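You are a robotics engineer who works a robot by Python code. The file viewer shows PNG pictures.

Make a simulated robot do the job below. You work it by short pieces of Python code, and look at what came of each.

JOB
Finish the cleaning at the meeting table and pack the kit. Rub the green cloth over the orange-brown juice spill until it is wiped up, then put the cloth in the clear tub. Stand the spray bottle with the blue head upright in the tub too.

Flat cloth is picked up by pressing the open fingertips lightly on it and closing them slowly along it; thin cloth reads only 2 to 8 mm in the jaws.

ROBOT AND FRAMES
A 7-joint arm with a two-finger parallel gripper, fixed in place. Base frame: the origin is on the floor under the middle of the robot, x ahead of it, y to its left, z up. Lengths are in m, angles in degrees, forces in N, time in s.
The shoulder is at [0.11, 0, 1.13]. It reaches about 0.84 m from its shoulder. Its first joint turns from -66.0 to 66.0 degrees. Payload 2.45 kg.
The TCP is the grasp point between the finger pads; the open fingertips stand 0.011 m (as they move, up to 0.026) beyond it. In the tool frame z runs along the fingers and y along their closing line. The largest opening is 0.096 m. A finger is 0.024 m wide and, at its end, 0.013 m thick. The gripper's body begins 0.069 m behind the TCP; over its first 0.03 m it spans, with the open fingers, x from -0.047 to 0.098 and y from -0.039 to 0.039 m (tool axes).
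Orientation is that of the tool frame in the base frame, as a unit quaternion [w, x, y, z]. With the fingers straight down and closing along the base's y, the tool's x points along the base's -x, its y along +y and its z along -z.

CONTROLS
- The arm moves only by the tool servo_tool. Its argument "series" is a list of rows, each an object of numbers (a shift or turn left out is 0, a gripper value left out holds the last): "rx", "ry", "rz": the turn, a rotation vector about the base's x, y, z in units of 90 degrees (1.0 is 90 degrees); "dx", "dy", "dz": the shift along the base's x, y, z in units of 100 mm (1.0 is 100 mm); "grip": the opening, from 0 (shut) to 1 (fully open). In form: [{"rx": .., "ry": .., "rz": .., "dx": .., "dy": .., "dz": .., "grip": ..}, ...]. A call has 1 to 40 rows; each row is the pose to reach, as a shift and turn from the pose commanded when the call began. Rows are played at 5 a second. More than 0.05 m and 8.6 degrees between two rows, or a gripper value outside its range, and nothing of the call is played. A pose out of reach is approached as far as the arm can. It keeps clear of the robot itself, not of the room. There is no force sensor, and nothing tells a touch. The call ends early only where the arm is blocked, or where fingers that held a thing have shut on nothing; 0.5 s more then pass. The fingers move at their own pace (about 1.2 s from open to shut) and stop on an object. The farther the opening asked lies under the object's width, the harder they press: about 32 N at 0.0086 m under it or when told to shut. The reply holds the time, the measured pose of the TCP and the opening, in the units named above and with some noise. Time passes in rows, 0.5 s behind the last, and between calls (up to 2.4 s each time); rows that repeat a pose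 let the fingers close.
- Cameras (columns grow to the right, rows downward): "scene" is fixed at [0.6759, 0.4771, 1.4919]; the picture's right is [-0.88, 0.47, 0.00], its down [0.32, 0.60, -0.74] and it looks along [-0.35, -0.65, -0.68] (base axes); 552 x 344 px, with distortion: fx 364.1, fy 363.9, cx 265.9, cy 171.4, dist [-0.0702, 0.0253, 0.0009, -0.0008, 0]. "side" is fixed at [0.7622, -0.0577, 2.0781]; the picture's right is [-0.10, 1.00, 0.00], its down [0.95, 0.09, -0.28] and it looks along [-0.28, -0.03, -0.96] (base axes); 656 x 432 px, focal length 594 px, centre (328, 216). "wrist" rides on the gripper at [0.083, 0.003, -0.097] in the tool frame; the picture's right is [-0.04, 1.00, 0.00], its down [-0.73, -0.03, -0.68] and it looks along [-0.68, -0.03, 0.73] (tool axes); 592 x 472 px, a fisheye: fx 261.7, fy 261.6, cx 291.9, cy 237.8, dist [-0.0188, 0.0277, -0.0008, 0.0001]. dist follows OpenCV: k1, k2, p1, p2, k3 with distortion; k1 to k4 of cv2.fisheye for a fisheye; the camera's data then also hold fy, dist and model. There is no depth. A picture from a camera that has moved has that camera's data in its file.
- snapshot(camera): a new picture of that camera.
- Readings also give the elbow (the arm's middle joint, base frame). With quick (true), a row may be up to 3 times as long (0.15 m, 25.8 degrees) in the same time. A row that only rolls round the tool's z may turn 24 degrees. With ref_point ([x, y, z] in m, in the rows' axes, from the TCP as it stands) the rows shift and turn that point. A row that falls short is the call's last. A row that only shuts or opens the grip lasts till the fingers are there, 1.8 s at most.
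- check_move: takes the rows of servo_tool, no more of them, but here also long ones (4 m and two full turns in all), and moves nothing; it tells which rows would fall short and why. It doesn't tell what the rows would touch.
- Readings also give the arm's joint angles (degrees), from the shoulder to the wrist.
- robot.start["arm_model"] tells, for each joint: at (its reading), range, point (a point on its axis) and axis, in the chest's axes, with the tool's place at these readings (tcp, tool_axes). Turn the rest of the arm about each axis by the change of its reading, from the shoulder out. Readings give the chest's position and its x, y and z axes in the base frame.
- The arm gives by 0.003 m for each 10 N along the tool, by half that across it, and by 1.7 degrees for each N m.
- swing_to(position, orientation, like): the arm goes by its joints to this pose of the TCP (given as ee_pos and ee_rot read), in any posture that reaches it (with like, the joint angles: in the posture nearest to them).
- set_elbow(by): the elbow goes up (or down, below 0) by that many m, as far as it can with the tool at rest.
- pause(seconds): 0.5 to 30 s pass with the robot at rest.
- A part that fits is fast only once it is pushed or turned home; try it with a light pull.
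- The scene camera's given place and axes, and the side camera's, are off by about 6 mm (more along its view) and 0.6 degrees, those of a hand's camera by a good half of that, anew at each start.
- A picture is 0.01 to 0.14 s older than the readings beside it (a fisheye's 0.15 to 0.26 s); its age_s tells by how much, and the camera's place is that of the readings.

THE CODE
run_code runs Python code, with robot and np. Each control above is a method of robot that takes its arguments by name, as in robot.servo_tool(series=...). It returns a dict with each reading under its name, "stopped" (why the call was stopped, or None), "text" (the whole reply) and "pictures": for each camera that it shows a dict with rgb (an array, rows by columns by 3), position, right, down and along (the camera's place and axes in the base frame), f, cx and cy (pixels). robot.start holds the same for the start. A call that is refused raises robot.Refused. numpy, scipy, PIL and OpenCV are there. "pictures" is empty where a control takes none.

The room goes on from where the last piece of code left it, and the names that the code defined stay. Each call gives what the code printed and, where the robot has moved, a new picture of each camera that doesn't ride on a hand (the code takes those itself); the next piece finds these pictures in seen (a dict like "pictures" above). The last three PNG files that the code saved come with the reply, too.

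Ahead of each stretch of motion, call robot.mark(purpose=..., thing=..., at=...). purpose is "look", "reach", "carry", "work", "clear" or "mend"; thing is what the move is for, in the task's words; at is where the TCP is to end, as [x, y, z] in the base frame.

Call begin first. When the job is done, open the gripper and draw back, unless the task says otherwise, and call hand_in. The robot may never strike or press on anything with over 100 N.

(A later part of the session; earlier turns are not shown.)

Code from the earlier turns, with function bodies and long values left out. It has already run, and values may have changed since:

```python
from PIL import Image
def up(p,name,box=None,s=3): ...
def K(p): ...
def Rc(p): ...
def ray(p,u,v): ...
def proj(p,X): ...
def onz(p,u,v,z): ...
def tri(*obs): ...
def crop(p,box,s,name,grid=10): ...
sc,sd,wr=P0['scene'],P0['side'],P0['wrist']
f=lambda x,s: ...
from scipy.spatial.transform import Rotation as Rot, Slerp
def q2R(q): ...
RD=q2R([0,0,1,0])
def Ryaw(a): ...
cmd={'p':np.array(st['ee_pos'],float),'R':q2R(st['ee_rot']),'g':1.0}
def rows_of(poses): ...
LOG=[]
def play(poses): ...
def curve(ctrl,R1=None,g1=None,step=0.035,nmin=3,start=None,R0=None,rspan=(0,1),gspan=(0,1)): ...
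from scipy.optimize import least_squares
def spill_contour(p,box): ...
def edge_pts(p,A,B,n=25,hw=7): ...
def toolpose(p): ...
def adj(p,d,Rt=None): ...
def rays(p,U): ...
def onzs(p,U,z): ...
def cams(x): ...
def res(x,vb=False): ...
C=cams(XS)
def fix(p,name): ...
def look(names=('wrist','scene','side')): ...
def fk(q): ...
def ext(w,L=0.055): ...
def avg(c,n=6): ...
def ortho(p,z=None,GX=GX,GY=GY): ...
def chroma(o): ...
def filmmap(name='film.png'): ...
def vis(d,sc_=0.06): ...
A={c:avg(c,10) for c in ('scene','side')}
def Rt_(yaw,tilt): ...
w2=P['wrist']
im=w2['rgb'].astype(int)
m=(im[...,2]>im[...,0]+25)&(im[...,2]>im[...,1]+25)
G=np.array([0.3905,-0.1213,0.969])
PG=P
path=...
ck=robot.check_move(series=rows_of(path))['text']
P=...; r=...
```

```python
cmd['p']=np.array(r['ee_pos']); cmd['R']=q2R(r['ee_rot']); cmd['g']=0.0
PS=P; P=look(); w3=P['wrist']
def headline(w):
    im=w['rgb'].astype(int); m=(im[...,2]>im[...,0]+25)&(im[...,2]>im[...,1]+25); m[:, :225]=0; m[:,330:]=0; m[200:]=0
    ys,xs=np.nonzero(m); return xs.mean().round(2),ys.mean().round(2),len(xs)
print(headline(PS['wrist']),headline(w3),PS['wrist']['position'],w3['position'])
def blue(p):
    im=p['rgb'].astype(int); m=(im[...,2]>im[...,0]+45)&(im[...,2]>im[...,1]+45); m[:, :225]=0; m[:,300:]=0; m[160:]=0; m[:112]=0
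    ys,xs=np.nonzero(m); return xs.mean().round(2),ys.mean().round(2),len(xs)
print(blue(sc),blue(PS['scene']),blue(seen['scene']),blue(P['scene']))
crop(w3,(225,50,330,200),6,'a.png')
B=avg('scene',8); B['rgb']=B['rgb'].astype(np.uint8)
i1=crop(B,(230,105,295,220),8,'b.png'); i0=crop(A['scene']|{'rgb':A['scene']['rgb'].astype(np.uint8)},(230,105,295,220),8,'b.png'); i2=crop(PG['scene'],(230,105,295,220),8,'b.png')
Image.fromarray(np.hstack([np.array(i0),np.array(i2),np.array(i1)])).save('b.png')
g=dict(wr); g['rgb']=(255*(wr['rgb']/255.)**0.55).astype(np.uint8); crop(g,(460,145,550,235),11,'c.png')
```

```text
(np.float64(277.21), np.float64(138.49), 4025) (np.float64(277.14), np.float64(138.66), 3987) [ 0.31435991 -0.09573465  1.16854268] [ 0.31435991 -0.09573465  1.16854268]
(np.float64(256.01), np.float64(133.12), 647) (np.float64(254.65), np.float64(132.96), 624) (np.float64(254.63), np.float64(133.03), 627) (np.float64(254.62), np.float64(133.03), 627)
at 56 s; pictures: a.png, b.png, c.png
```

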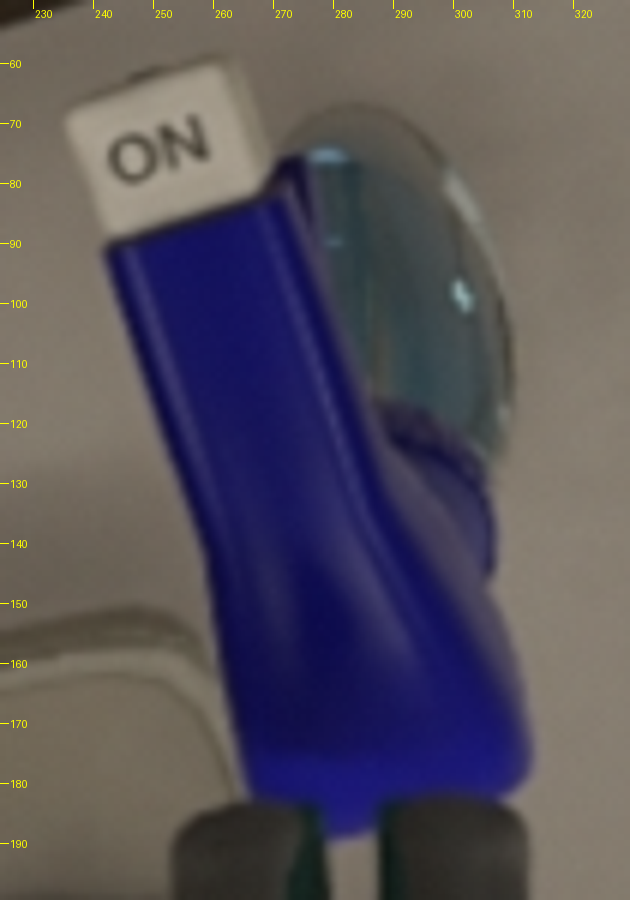

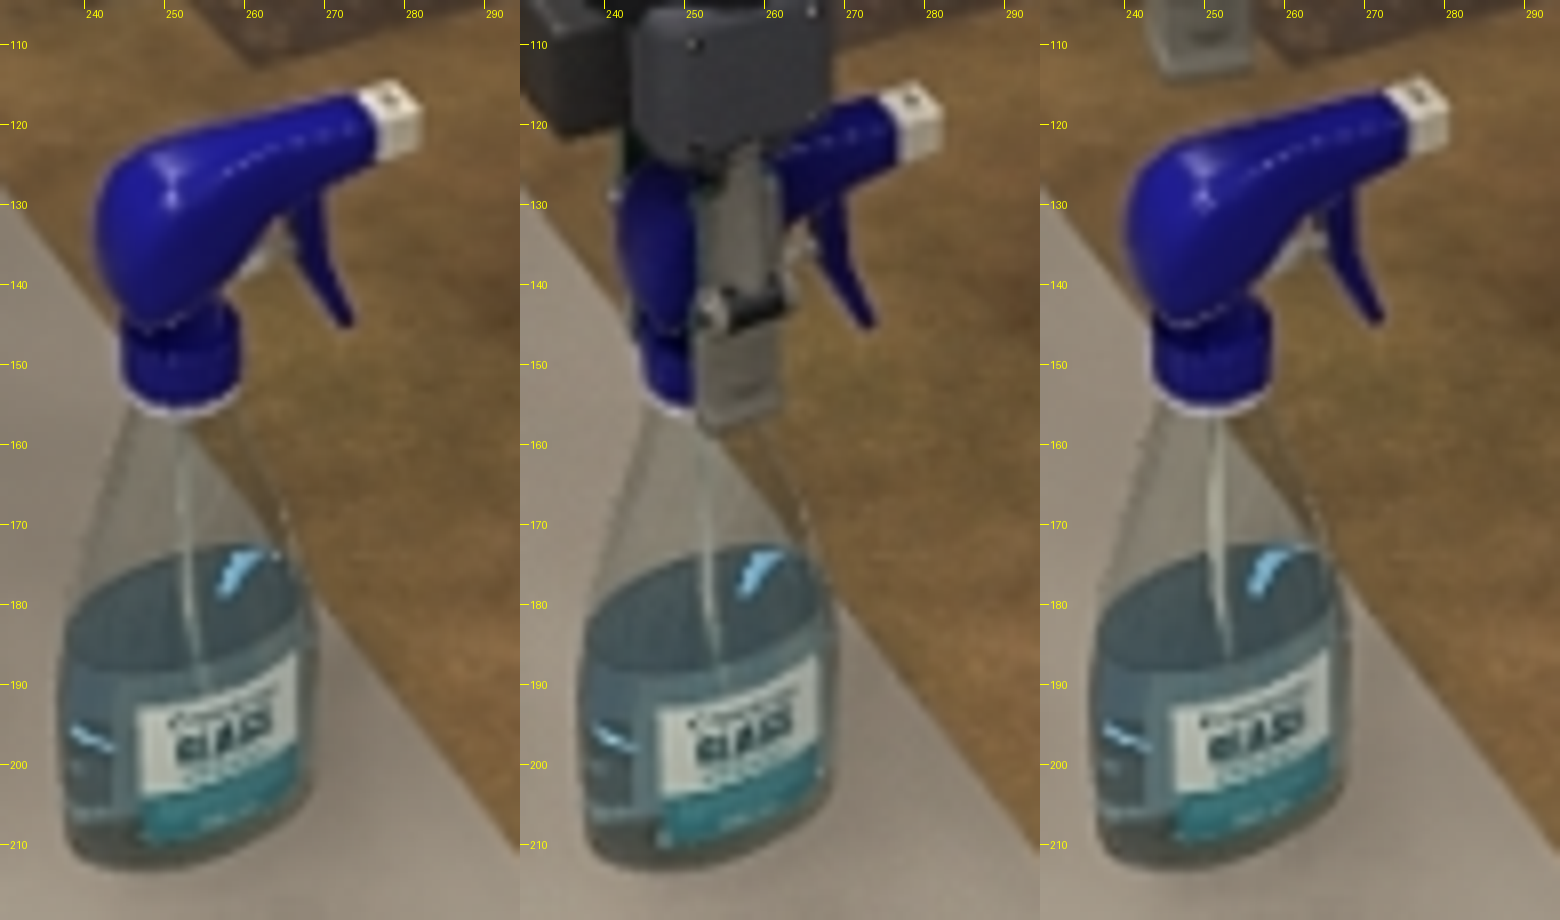

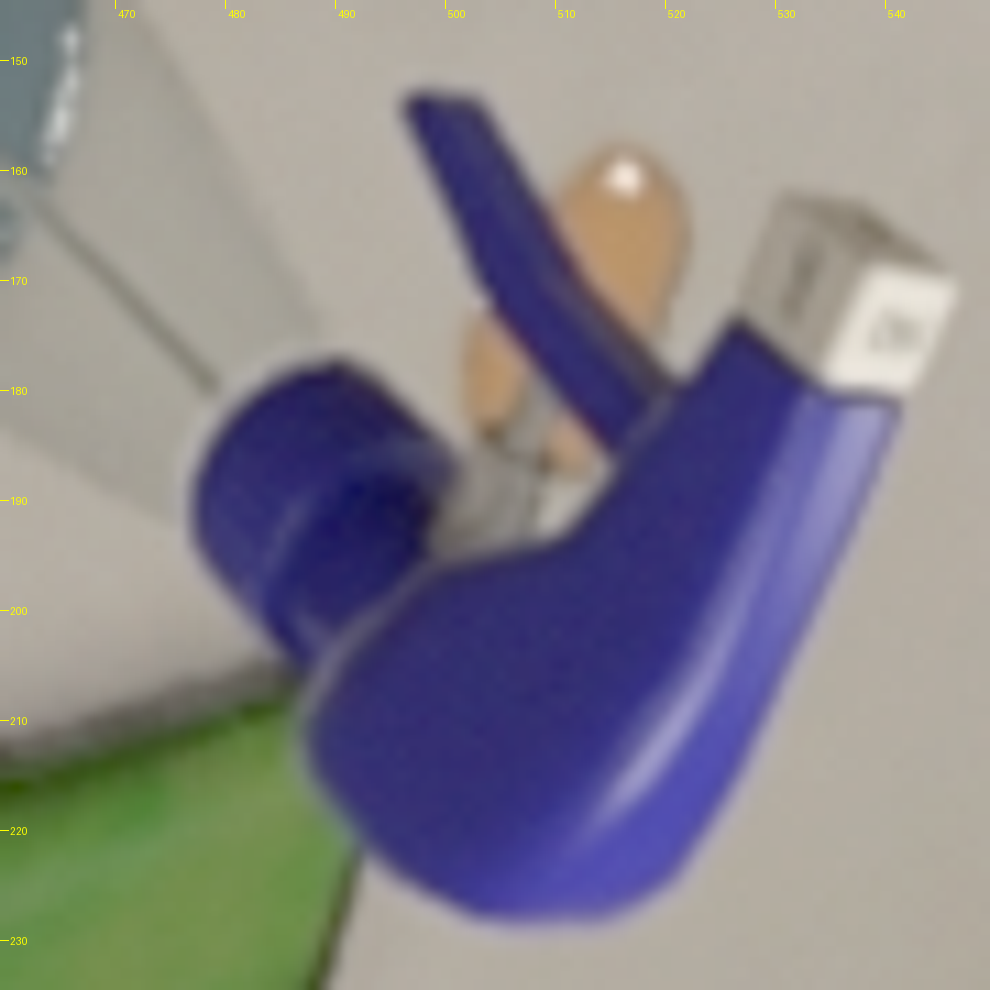

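```python
from PIL import ImageDraw
def circ(c,rad,z,n=80): 
    t=np.linspace(0,2*np.pi,n); return np.c_[c[0]+rad*np.cos(t),c[1]+rad*np.sin(t),np.full(n,z)]
def overlay(p,box,s,curves):
    im=crop(p,box,s,'/tmp/t.png'); d=ImageDraw.Draw(im)
    for X,col in curves:
        U=(proj(p,X)-box[:2]+.5)*s; d.line([tuple(u) for u in U],fill=col,width=1)
    return im
low=[(477,190),(479,184),(483,179),(487,177.3),(478.5,196)]; top=[(483.5,197),(486,191),(490,187),(495,184.5),(500.5,187)]
lows=[(245.5,152),(248,154.3),(252,155.2),(256,154),(259,151)]
def rs(x):
    o=[]
    for p,pts,z in ((C['w0'],low,x[3]),(C['w0'],top,x[4]),(C['sc'],lows,x[3])):
        U=proj(p,circ(x[:2],x[2],z,1500)); o+=[np.linalg.norm(U-q,axis=1).min() for q in pts]
    return o+[(x[1]+0.1203)/0.001]
s_=least_squares(rs,[0.389,-0.1203,0.0175,0.935,0.955],x_scale=0.001); print(s_.x.round(4),np.round(s_.fun,1))
cx=s_.x; g=dict(C['w0']); g['rgb']=(255*(wr['rgb']/255.)**0.55).astype(np.uint8)
pad=lambda x,z,y:np.array([[x-.012,y,z-.0255],[x+.012,y,z-.0255],[x+.012,y,z+.011],[x-.012,y,z+.011],[x-.012,y,z-.0255]])
overlay(g,(460,145,550,235),11,[(circ(cx[:2],cx[2],cx[3]),'red'),(circ(cx[:2],cx[2],cx[4]),'red'),(pad(0.390,0.9704,-0.138),'yellow'),(pad(0.392,0.957,-0.138),'lime')]).save('c.png')
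print('ON now',tri((w3,251.5,75),(P['scene'],276.7,116.6)))
a=onzs(w3,[(242,90),(272,81)],1.012).mean(0); b=onzs(w3,[(264.5,176),(312.5,170)],0.998).mean(0); b2=onzs(w3,[(257,133),(285.5,123)],1.012).mean(0)
print(a.round(4),b2.round(4),b.round(4),np.degrees(np.arctan2(*(b-a)[1::-1])))
overlay(w3,(225,50,330,200),6,[(circ((cx[0]+0.003,cx[1]-0.001),cx[2],cx[3]),'red'),(circ((cx[0]+0.003,cx[1]-0.001),cx[2],cx[4]),'red')]).save('a.png')
i0=crop(A['side']|{'rgb':A['side']['rgb'].astype(np.uint8)},(295,165,340,250),10,'b.png'); Bs=avg('side',8); Bs['rgb']=Bs['rgb'].astype(np.uint8); i1=crop(Bs,(295,165,340,250),10,'b.png')
Image.fromarray(np.hstack([np.array(i0),np.array(i1)])).save('b.png')
print(fk(LOG[-2]['joint angles']),fk(LOG[-1]['joint angles']),fk(LOG[-3]['joint angles']))
print(LOG[-2]['text'])
```

```text
[ 0.3898 -0.1206  0.0161  0.9423  0.9603] [ 0.3  0.1  0.5  0.3  0.3  0.1  0.   0.1  0.2  0.3  0.2  0.   0.1  0.5
  0.2 -0.3]
ON now (array([ 0.3255, -0.1217,  1.0184]), [0.0004, 0.0004])
[ 0.3327 -0.1216  1.012 ] [ 0.3613 -0.1219  1.012 ] [ 0.4025 -0.1228  0.998 ] -0.9513833919728292
[ 0.3897887  -0.1191646   0.96950394] [ 0.3925826  -0.12271084  1.07621541] [ 0.39405484 -0.1203255   1.06082352]
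clock: 53.7
ee_pos: [0.3894, -0.118, 0.9704]
ee_rot: [-0.001, 0.001, 1.0, 0.001]
gripper_width: 0.0344
joint angles: [21.5, 18.4, -1.8, 130.7, 1.2, 31.1, -24.2]
elbow: [0.229, -0.0467, 1.4273]
joints allow a turn about the tool's z of: [260.0, -180.0]
chest position: [0.11, 0.001, 1.1298]
chest axes: [[1.0, 0.0, 0.0], [0.0, 1.0, 0.0], [0.0, 0.0, 1.0]]
at 56 s; pictures: t.png, a.png, b.png
```

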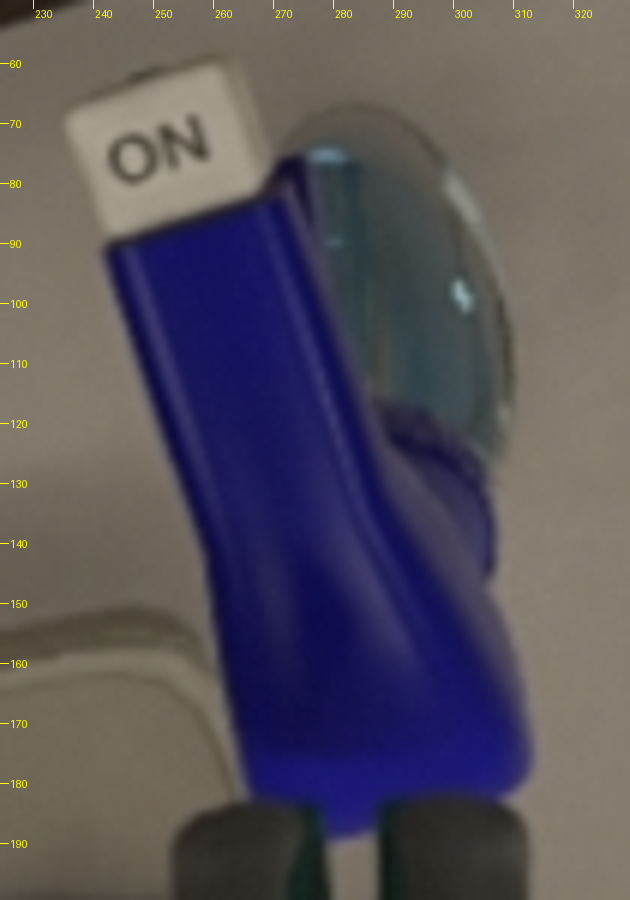

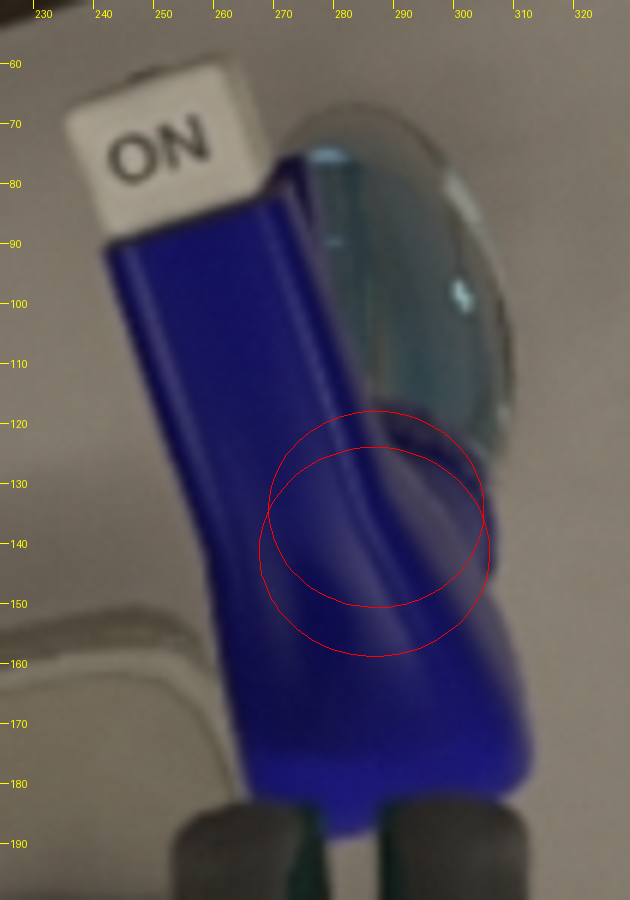

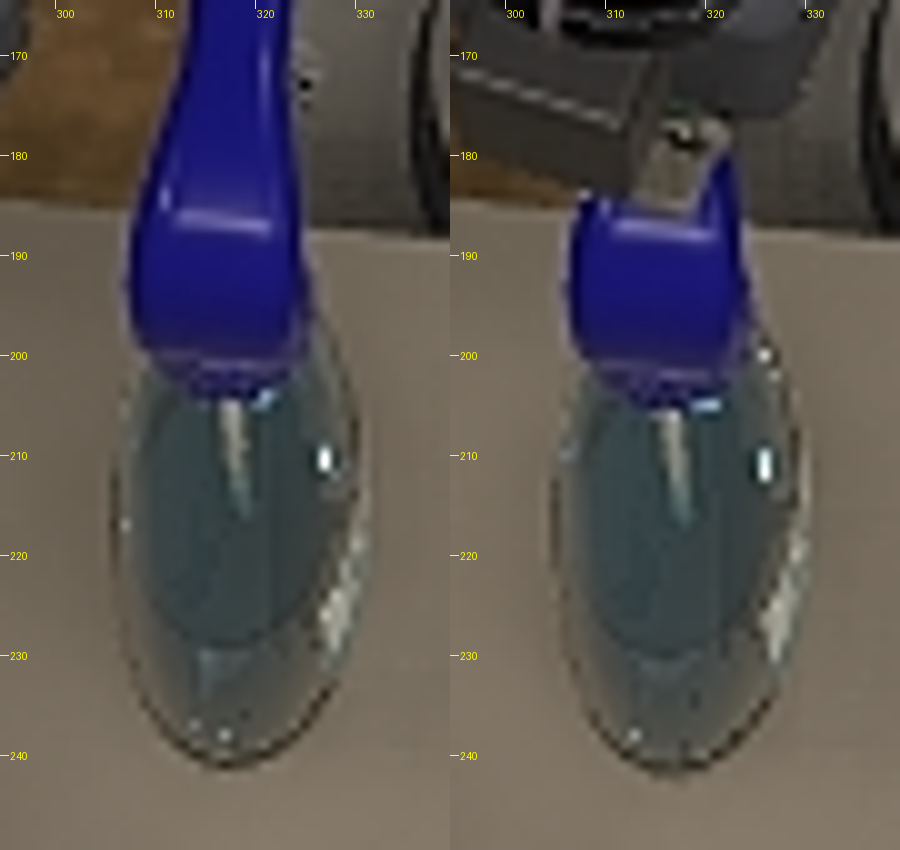

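```python
ims=[]
for i in range(8):
    p=robot.snapshot(camera='wrist')['pictures']['wrist']; row=p['rgb'][215:225,265:305].astype(float).mean((0,2))
    print(p['age_s'],(row>70).sum(),headline(p))
for i in range(4):
    p=robot.snapshot(camera='scene')['pictures']['scene']; print(p['age_s'],blue(p))
g=dict(PG['wrist']); print(g['age_s']); g['rgb']=(255*(g['rgb']/255.)**0.55).astype(np.uint8); crop(g,(180,160,390,370),5,'a.png')
g=dict(C['w0']); g['rgb']=(255*(wr['rgb']/255.)**0.55).astype(np.uint8)
overlay(g,(460,145,550,235),11,[(circ(cx[:2],cx[2],cx[3]),'red'),(circ(cx[:2],cx[2],cx[4]),'red'),(pad(0.390,0.9704,-0.137),'yellow'),(pad(0.398,0.995,-0.137),'lime')]).save('c.png')
```

```text
0.24 7 (np.float64(277.24), np.float64(138.54), 4031)
0.24 7 (np.float64(277.24), np.float64(138.4), 4049)
0.24 6 (np.float64(277.17), np.float64(138.61), 4002)
0.24 6 (np.float64(277.15), np.float64(138.55), 4004)
0.24 6 (np.float64(277.17), np.float64(138.57), 4007)
0.24 6 (np.float64(277.15), np.float64(138.57), 3998)
0.24 6 (np.float64(277.14), np.float64(138.6), 3991)
0.24 6 (np.float64(277.17), np.float64(138.56), 4002)
0.099 (np.float64(254.63), np.float64(133.0), 625)
0.099 (np.float64(254.68), np.float64(133.01), 625)
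0.099 (np.float64(254.61), np.float64(133.02), 625)
0.099 (np.float64(254.63), np.float64(133.01), 626)
0.226
at 56 s; pictures: a.png, t.png, c.png
```

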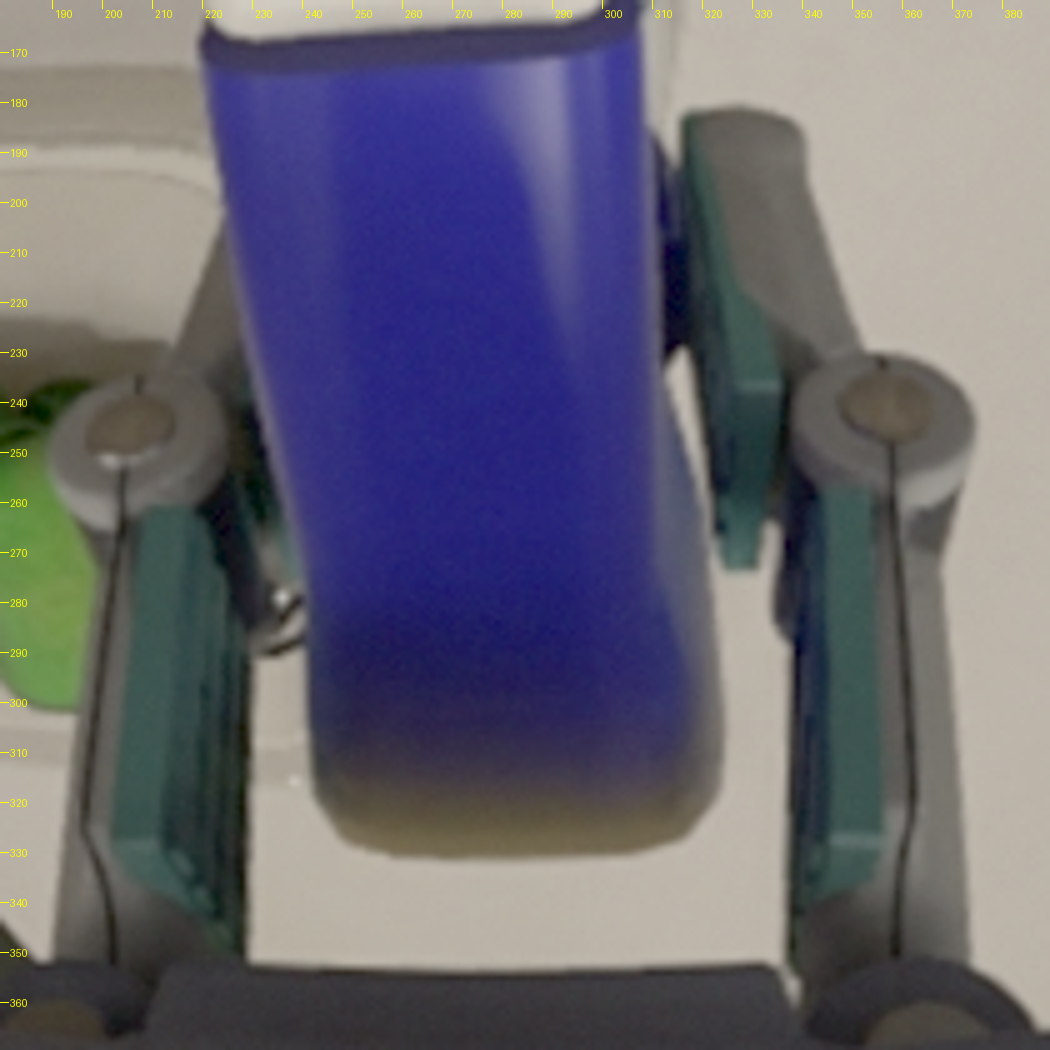

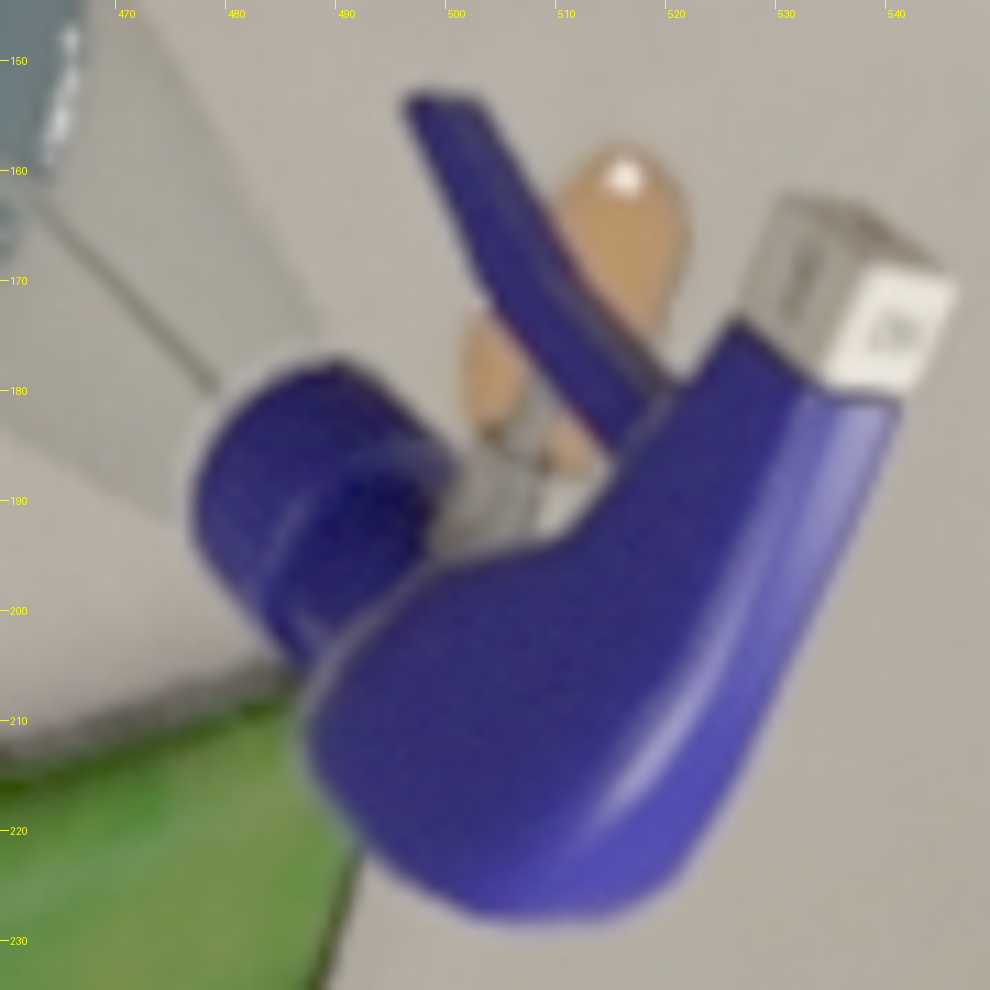

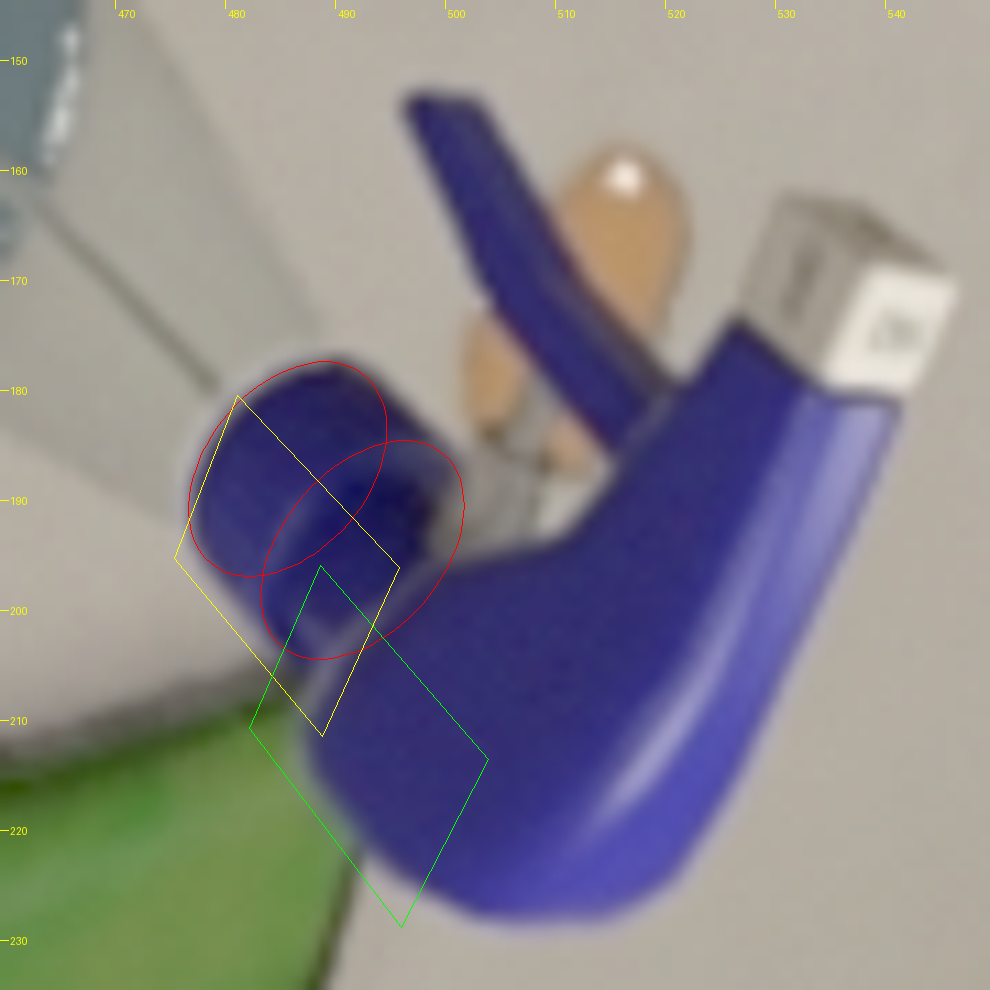

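```python
cmd['p']=np.array([0.392,-0.1232,1.0758]); cmd['R']=Ryaw(-13.55)
G=np.array([0.3935,-0.123,0.962])
robot.mark(purpose='mend',thing='spray bottle with the blue head',at=G.tolist())
path=[(np.array([0.3925,-0.1232,z]),Ryaw(a),0.72) for z,a in [(1.075,-12),(1.072,-9),(1.068,-5.5),(1.063,-2.5),(1.058,-0.9)]]
r=play(path)
if r['stopped'] is None and r['gripper_width']>0.058:
    r=play(curve([G],step=0.024))
    P=look(); up(P['wrist'],'wrist.png',s=2); crop(P['scene'],(205,60,315,225),6,'a.png')
    print(fk(r['joint angles']))
```

```text
t 57.4 cmd [ 0.3925 -0.1232  1.058 ] meas [0.3938, -0.1211, 1.0588] diff mm [1.3 2.1 0.8] rot err [0.  0.  0.1] w 0.0688 [20.8, 6.4, -2.8, 124.1, 0.4, 49.5, -23.0]
t 59.0 cmd [ 0.3935 -0.123   0.962 ] meas [0.3924, -0.1221, 0.9636] diff mm [-1.1  0.9  1.6] rot err [0.   0.11 0.1 ] w 0.0688 [21.2, 19.8, -2.5, 130.3, 1.6, 30.0, -24.1]
[ 0.39211523 -0.12238076  0.96328292]
at 59 s; pictures: scene, side, wrist.png, a.png
```

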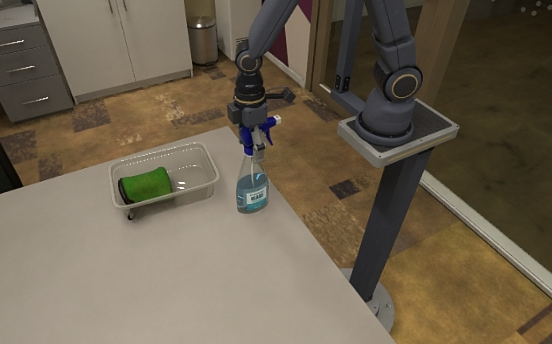

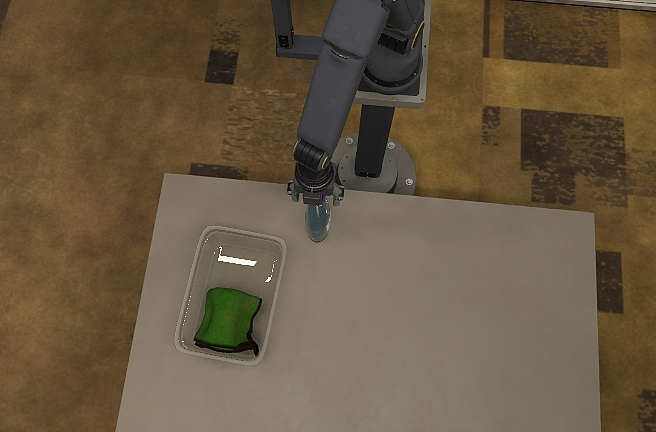

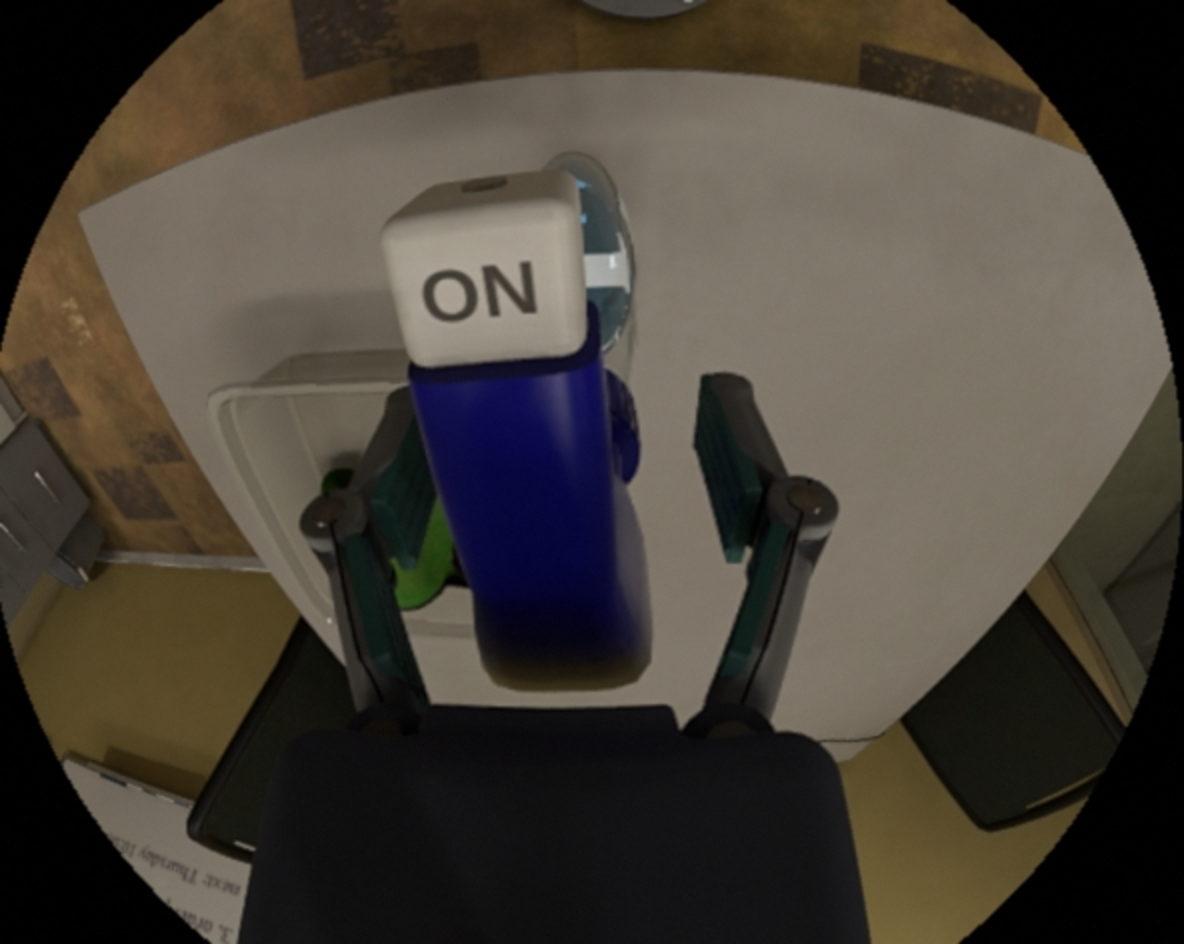

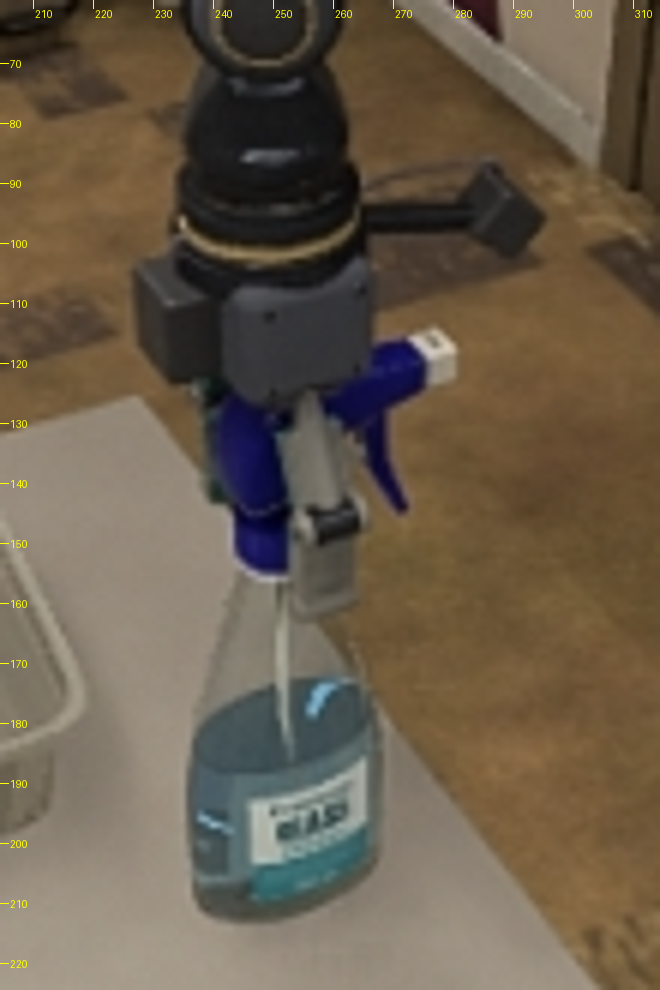

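```python
def onpos(p):
    im=p['rgb'].astype(int); m=(im[...,2]>im[...,0]+25)&(im[...,2]>im[...,1]+25)
    col=m[:,235:275].mean(1); top=np.argmax(col[120:]>0.5)+120
    xs=np.where(m[top+15,150:340])[0]+150
    return top,xs.min(),xs.max()
r=play([(G,cmd['R'],0.0)])
Q0=look(); print(onpos(Q0['wrist']),fk(r['joint angles']))
r=play([(G+[0,0,z],cmd['R'],0.0) for z in (0.001,0.004,0.008,0.011,0.012)])
Q1=look(); print(onpos(Q1['wrist']),fk(r['joint angles']))
Image.fromarray(np.hstack([np.array(crop(q['wrist'],(170,60,400,370),3,'/tmp/t.jpg',grid=20)) for q in (Q0,Q1)])).save('wrist.png')
Image.fromarray(np.hstack([np.array(crop(q['scene'],(215,60,305,225),6,'/tmp/t.jpg')) for q in (Q0,Q1)])).save('a.png')
```

```text
t 60.3 cmd [ 0.3935 -0.123   0.962 ] meas [0.3925, -0.122, 0.9636] diff mm [-1.   1.   1.6] rot err [0.  0.  0.1] w 0.0339 [21.2, 19.8, -2.5, 130.4, 1.6, 29.9, -24.1]
(np.int64(189), np.int64(206), np.int64(300)) [ 0.39171889 -0.12222287  0.96298219]
t 61.6 cmd [ 0.3935 -0.123   0.974 ] meas [0.3942, -0.1229, 0.9751] diff mm [0.7 0.1 1.1] rot err [0.  0.  0.1] w 0.0339 [21.0, 18.1, -2.6, 129.6, 1.5, 32.4, -23.8]
(np.int64(189), np.int64(206), np.int64(300)) [ 0.3935827  -0.12223127  0.9746044 ]
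at 62 s; pictures: scene, side, wrist.png, a.png
```

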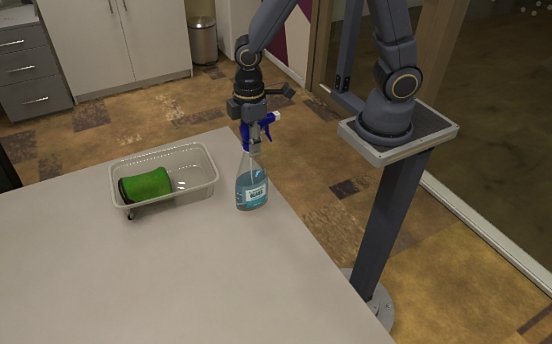

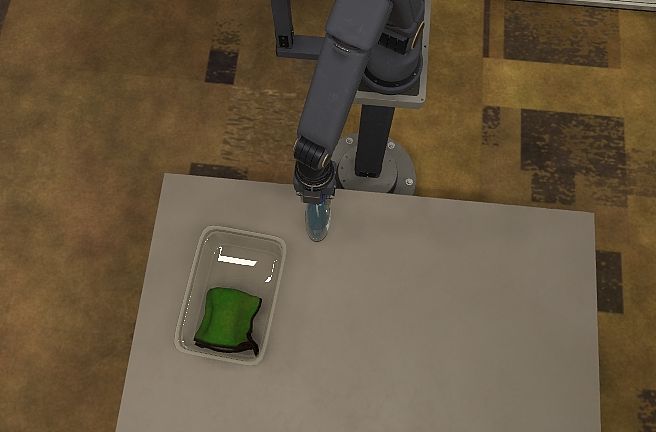

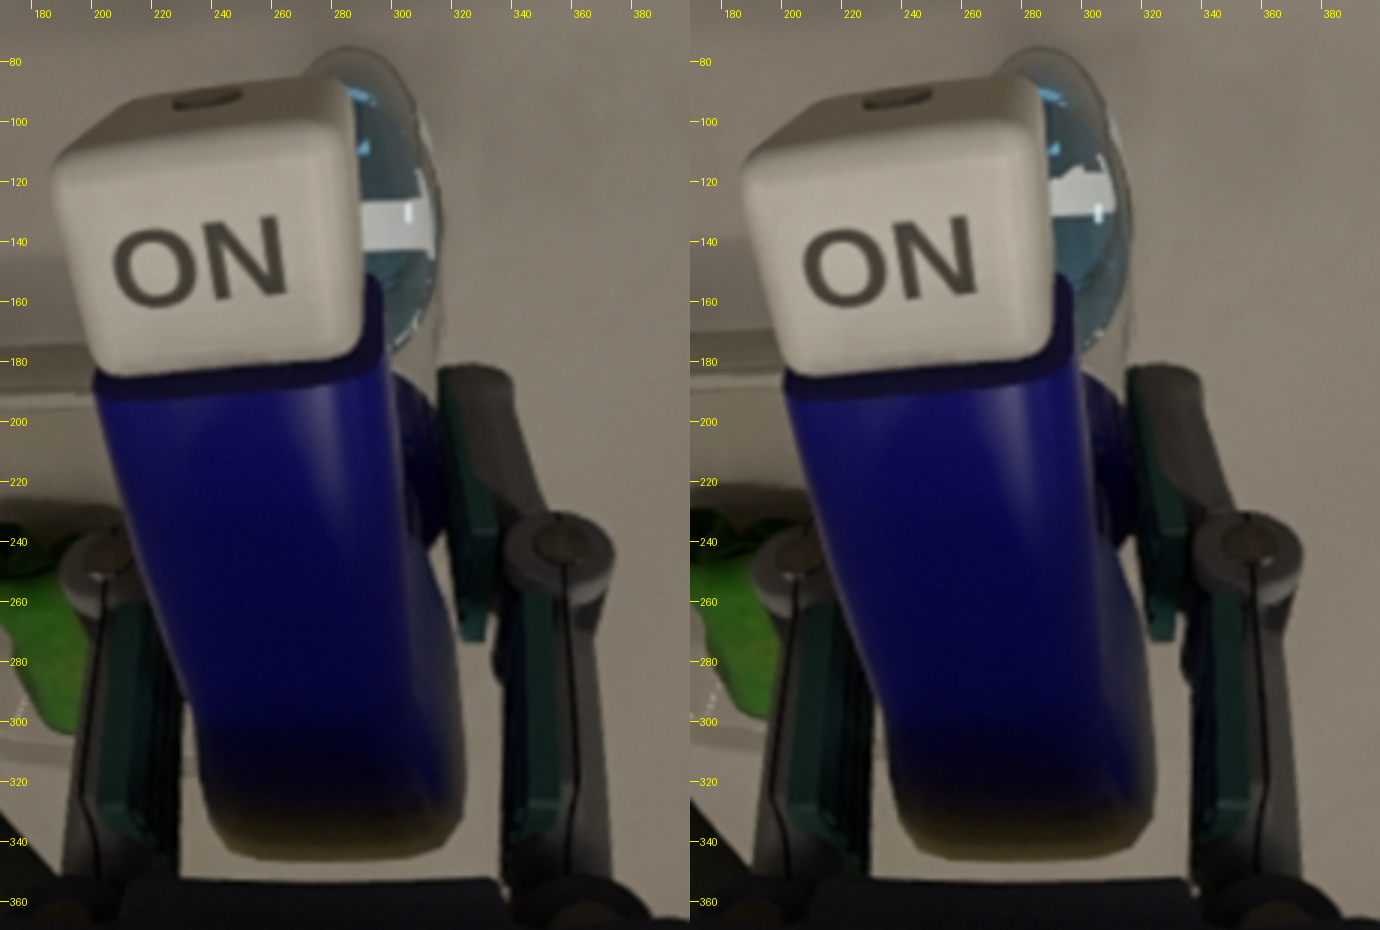

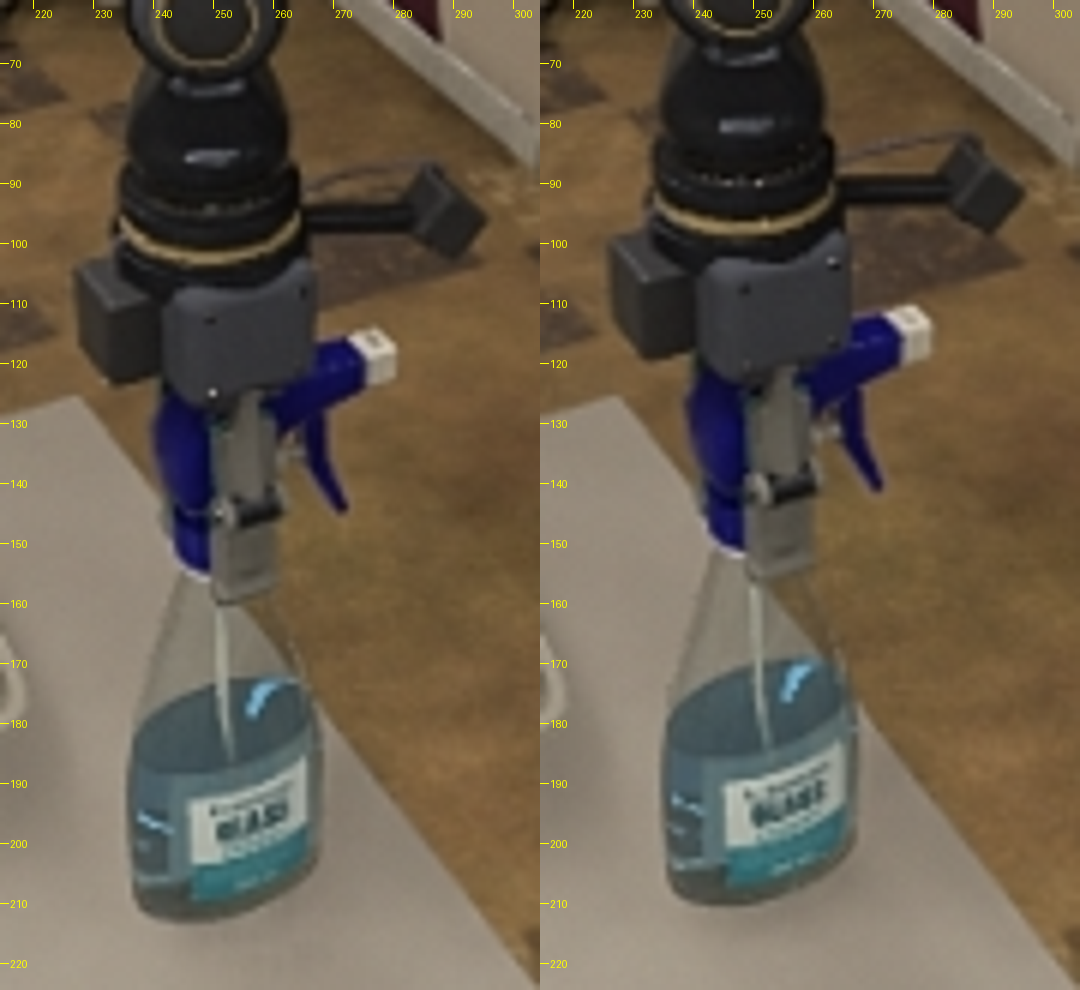

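```python
robot.mark(purpose='carry',thing='spray bottle with the blue head',at=[0.513,-0.282,0.966])
print(onpos(look(('wrist',))['wrist']))
r=play(curve([(0.3935,-0.123,1.065)],g1=0.0,step=0.014))
Q2=look(('wrist',)); o=onpos(Q2['wrist']) if r['stopped'] is None else None; print(o)
if r['stopped'] is None and abs(o[0]-189)<=2 and abs(o[1]-206)<=2:
    R0=cmd['R']; path=curve([(0.405,-0.138,1.085),(0.50,-0.266,1.085),(0.513,-0.283,1.06)],g1=0.0,step=0.014)
    N=len(path); sl=Slerp([0,1],Rot.concatenate([R0,Ryaw(-95)]))
    path=[(p,sl(0.5-0.5*np.cos(np.pi*(i+1)/N)),0.0) for i,(p,R,g) in enumerate(path)]
    ck=robot.check_move(series=rows_of(path))['text']; print(N,ck)
    if 'every row' in ck: r=play(path)
P=look(); up(P['wrist'],'wrist.png',s=2); crop(P['scene'],(90,20,290,230),5,'a.png'); crop(P['side'],(155,195,300,375),6,'b.png')
print(onpos(P['wrist']))
```

```text
(np.int64(189), np.int64(206), np.int64(308))
t 63.9 cmd [ 0.3935 -0.123   1.065 ] meas [0.393, -0.1219, 1.066] diff mm [-0.5  1.1  1. ] rot err [0.   0.11 0.1 ] w 0.0339 [20.4, 5.8, -3.1, 123.3, 0.3, 51.0, -22.9]
(np.int64(189), np.int64(206), np.int64(300))
21 every row is in reach
t 68.5 cmd [ 0.513 -0.283  1.06 ] meas [0.5138, -0.2823, 1.0609] diff mm [0.8 0.7 0.9] rot err [-0.06  0.41  0.38] w 0.0339 [22.2, 37.1, -20.1, 78.8, 12.8, 66.5, 51.0]
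(np.int64(184), np.int64(204), np.int64(314))
at 68 s; pictures: scene, side, wrist.png, a.png, b.png
```

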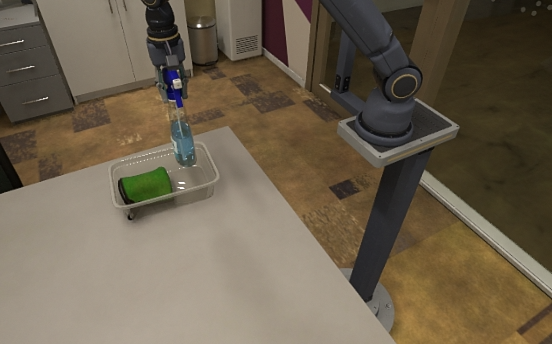

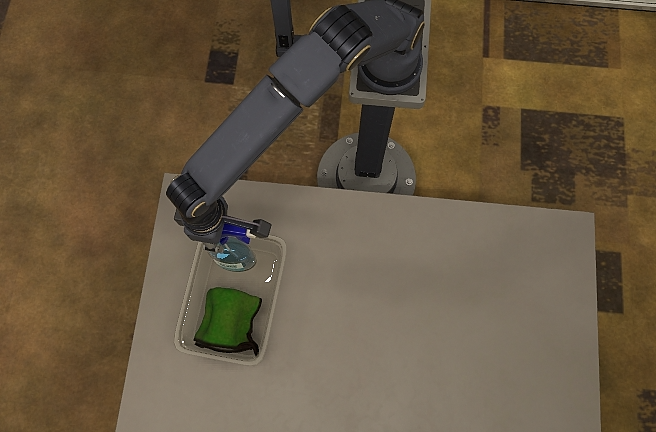

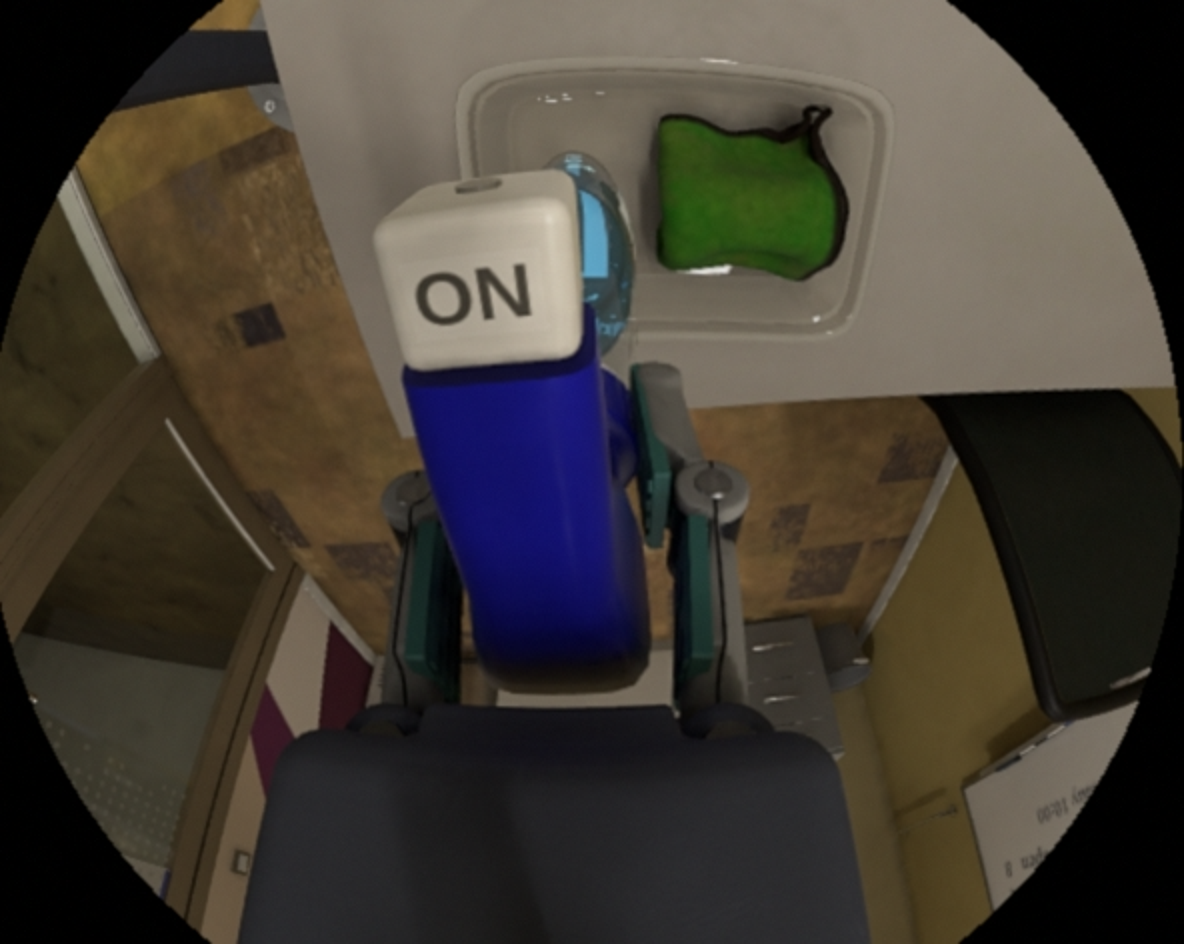

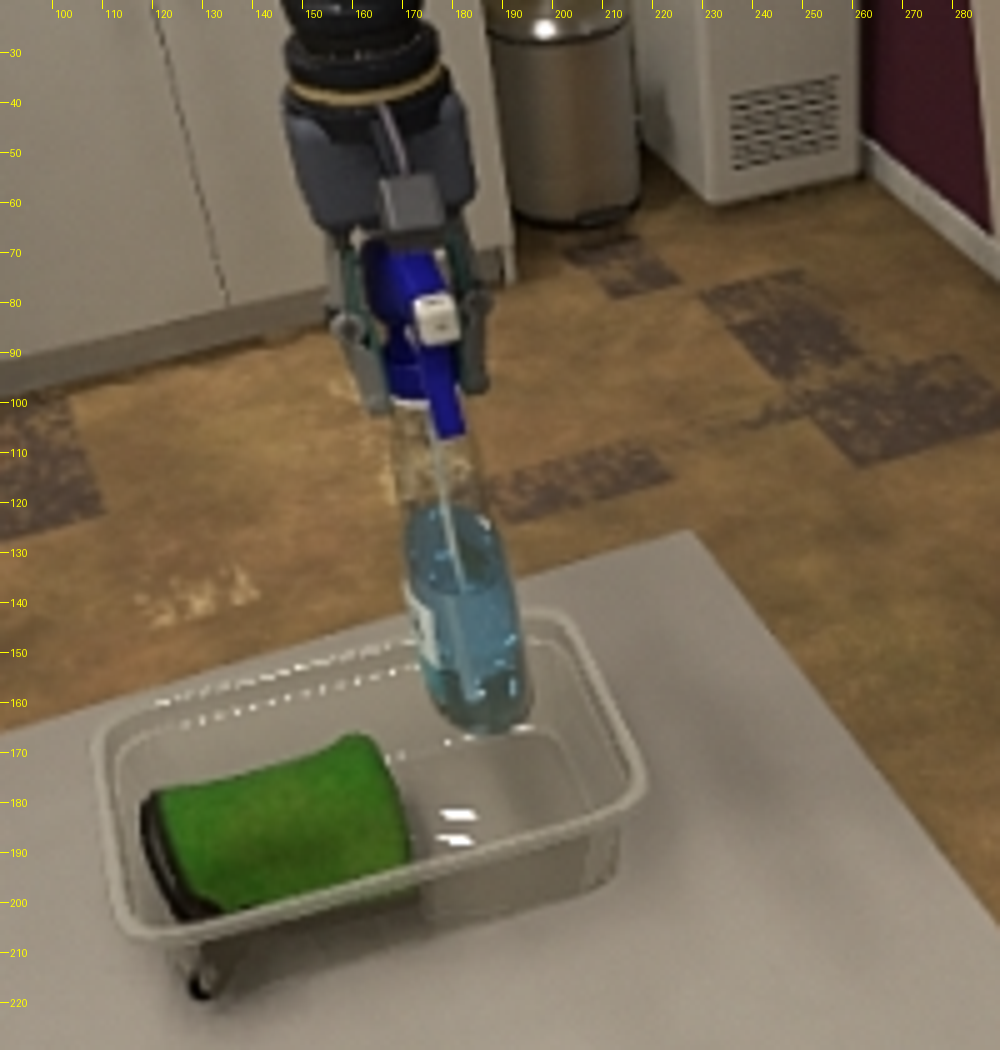

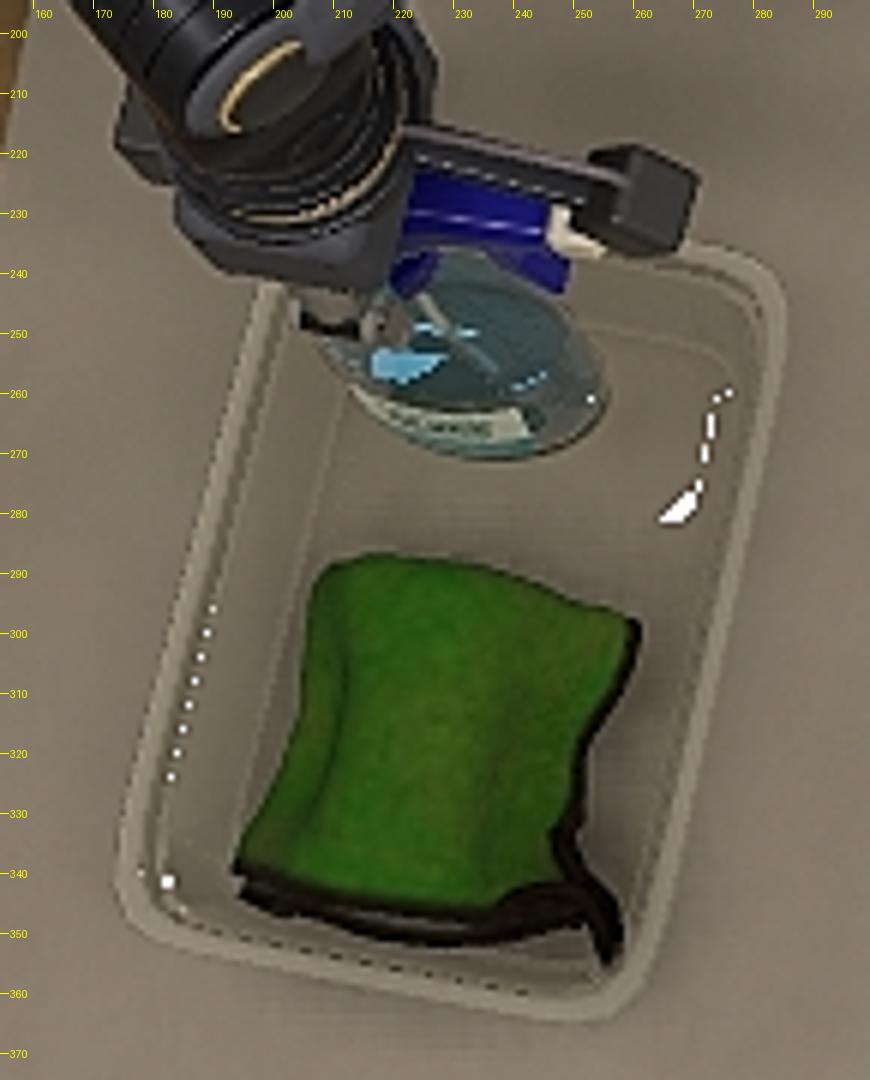

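```python
w4=look(('wrist',))['wrist']
ce=onzs(w4,[(329,62),(329,95),(328,125)],0.77); print('cloth edge',ce.round(3))
print('rim inner',onzs(w4,[(235.5,60),(236,80)],0.821).round(3),'floor edge',onzs(w4,[(254,65),(254,80),(285,47)],0.748).round(3))
if ce[:,0].min()>0.553:
    path=curve([(0.5135,-0.2825,0.9635)],g1=0.0,step=0.013)
    r=play(path); print(fk(r['joint angles']))
    P=look(); up(P['wrist'],'wrist.png',s=2); crop(P['scene'],(90,50,290,230),5,'a.png'); crop(P['side'],(155,195,300,375),6,'b.png')
```

```text
cloth edge [[ 0.575 -0.233  0.77 ]
 [ 0.571 -0.282  0.77 ]
 [ 0.567 -0.33   0.77 ]]
rim inner [[ 0.459 -0.211  0.821]
 [ 0.455 -0.237  0.821]] floor edge [[ 0.469 -0.226  0.748]
 [ 0.465 -0.25   0.748]
 [ 0.517 -0.206  0.748]]
t 71.1 cmd [ 0.5135 -0.2825  0.9635] meas [0.5149, -0.2817, 0.9672] diff mm [1.4 0.8 3.7] rot err [-0.23  0.25  0.38] w 0.0339 [23.1, 44.8, -18.1, 84.4, 15.5, 53.4, 49.1]
[ 0.51491061 -0.28217866  0.96725558]
at 71 s; pictures: scene, side, wrist.png, a.png, b.png
```

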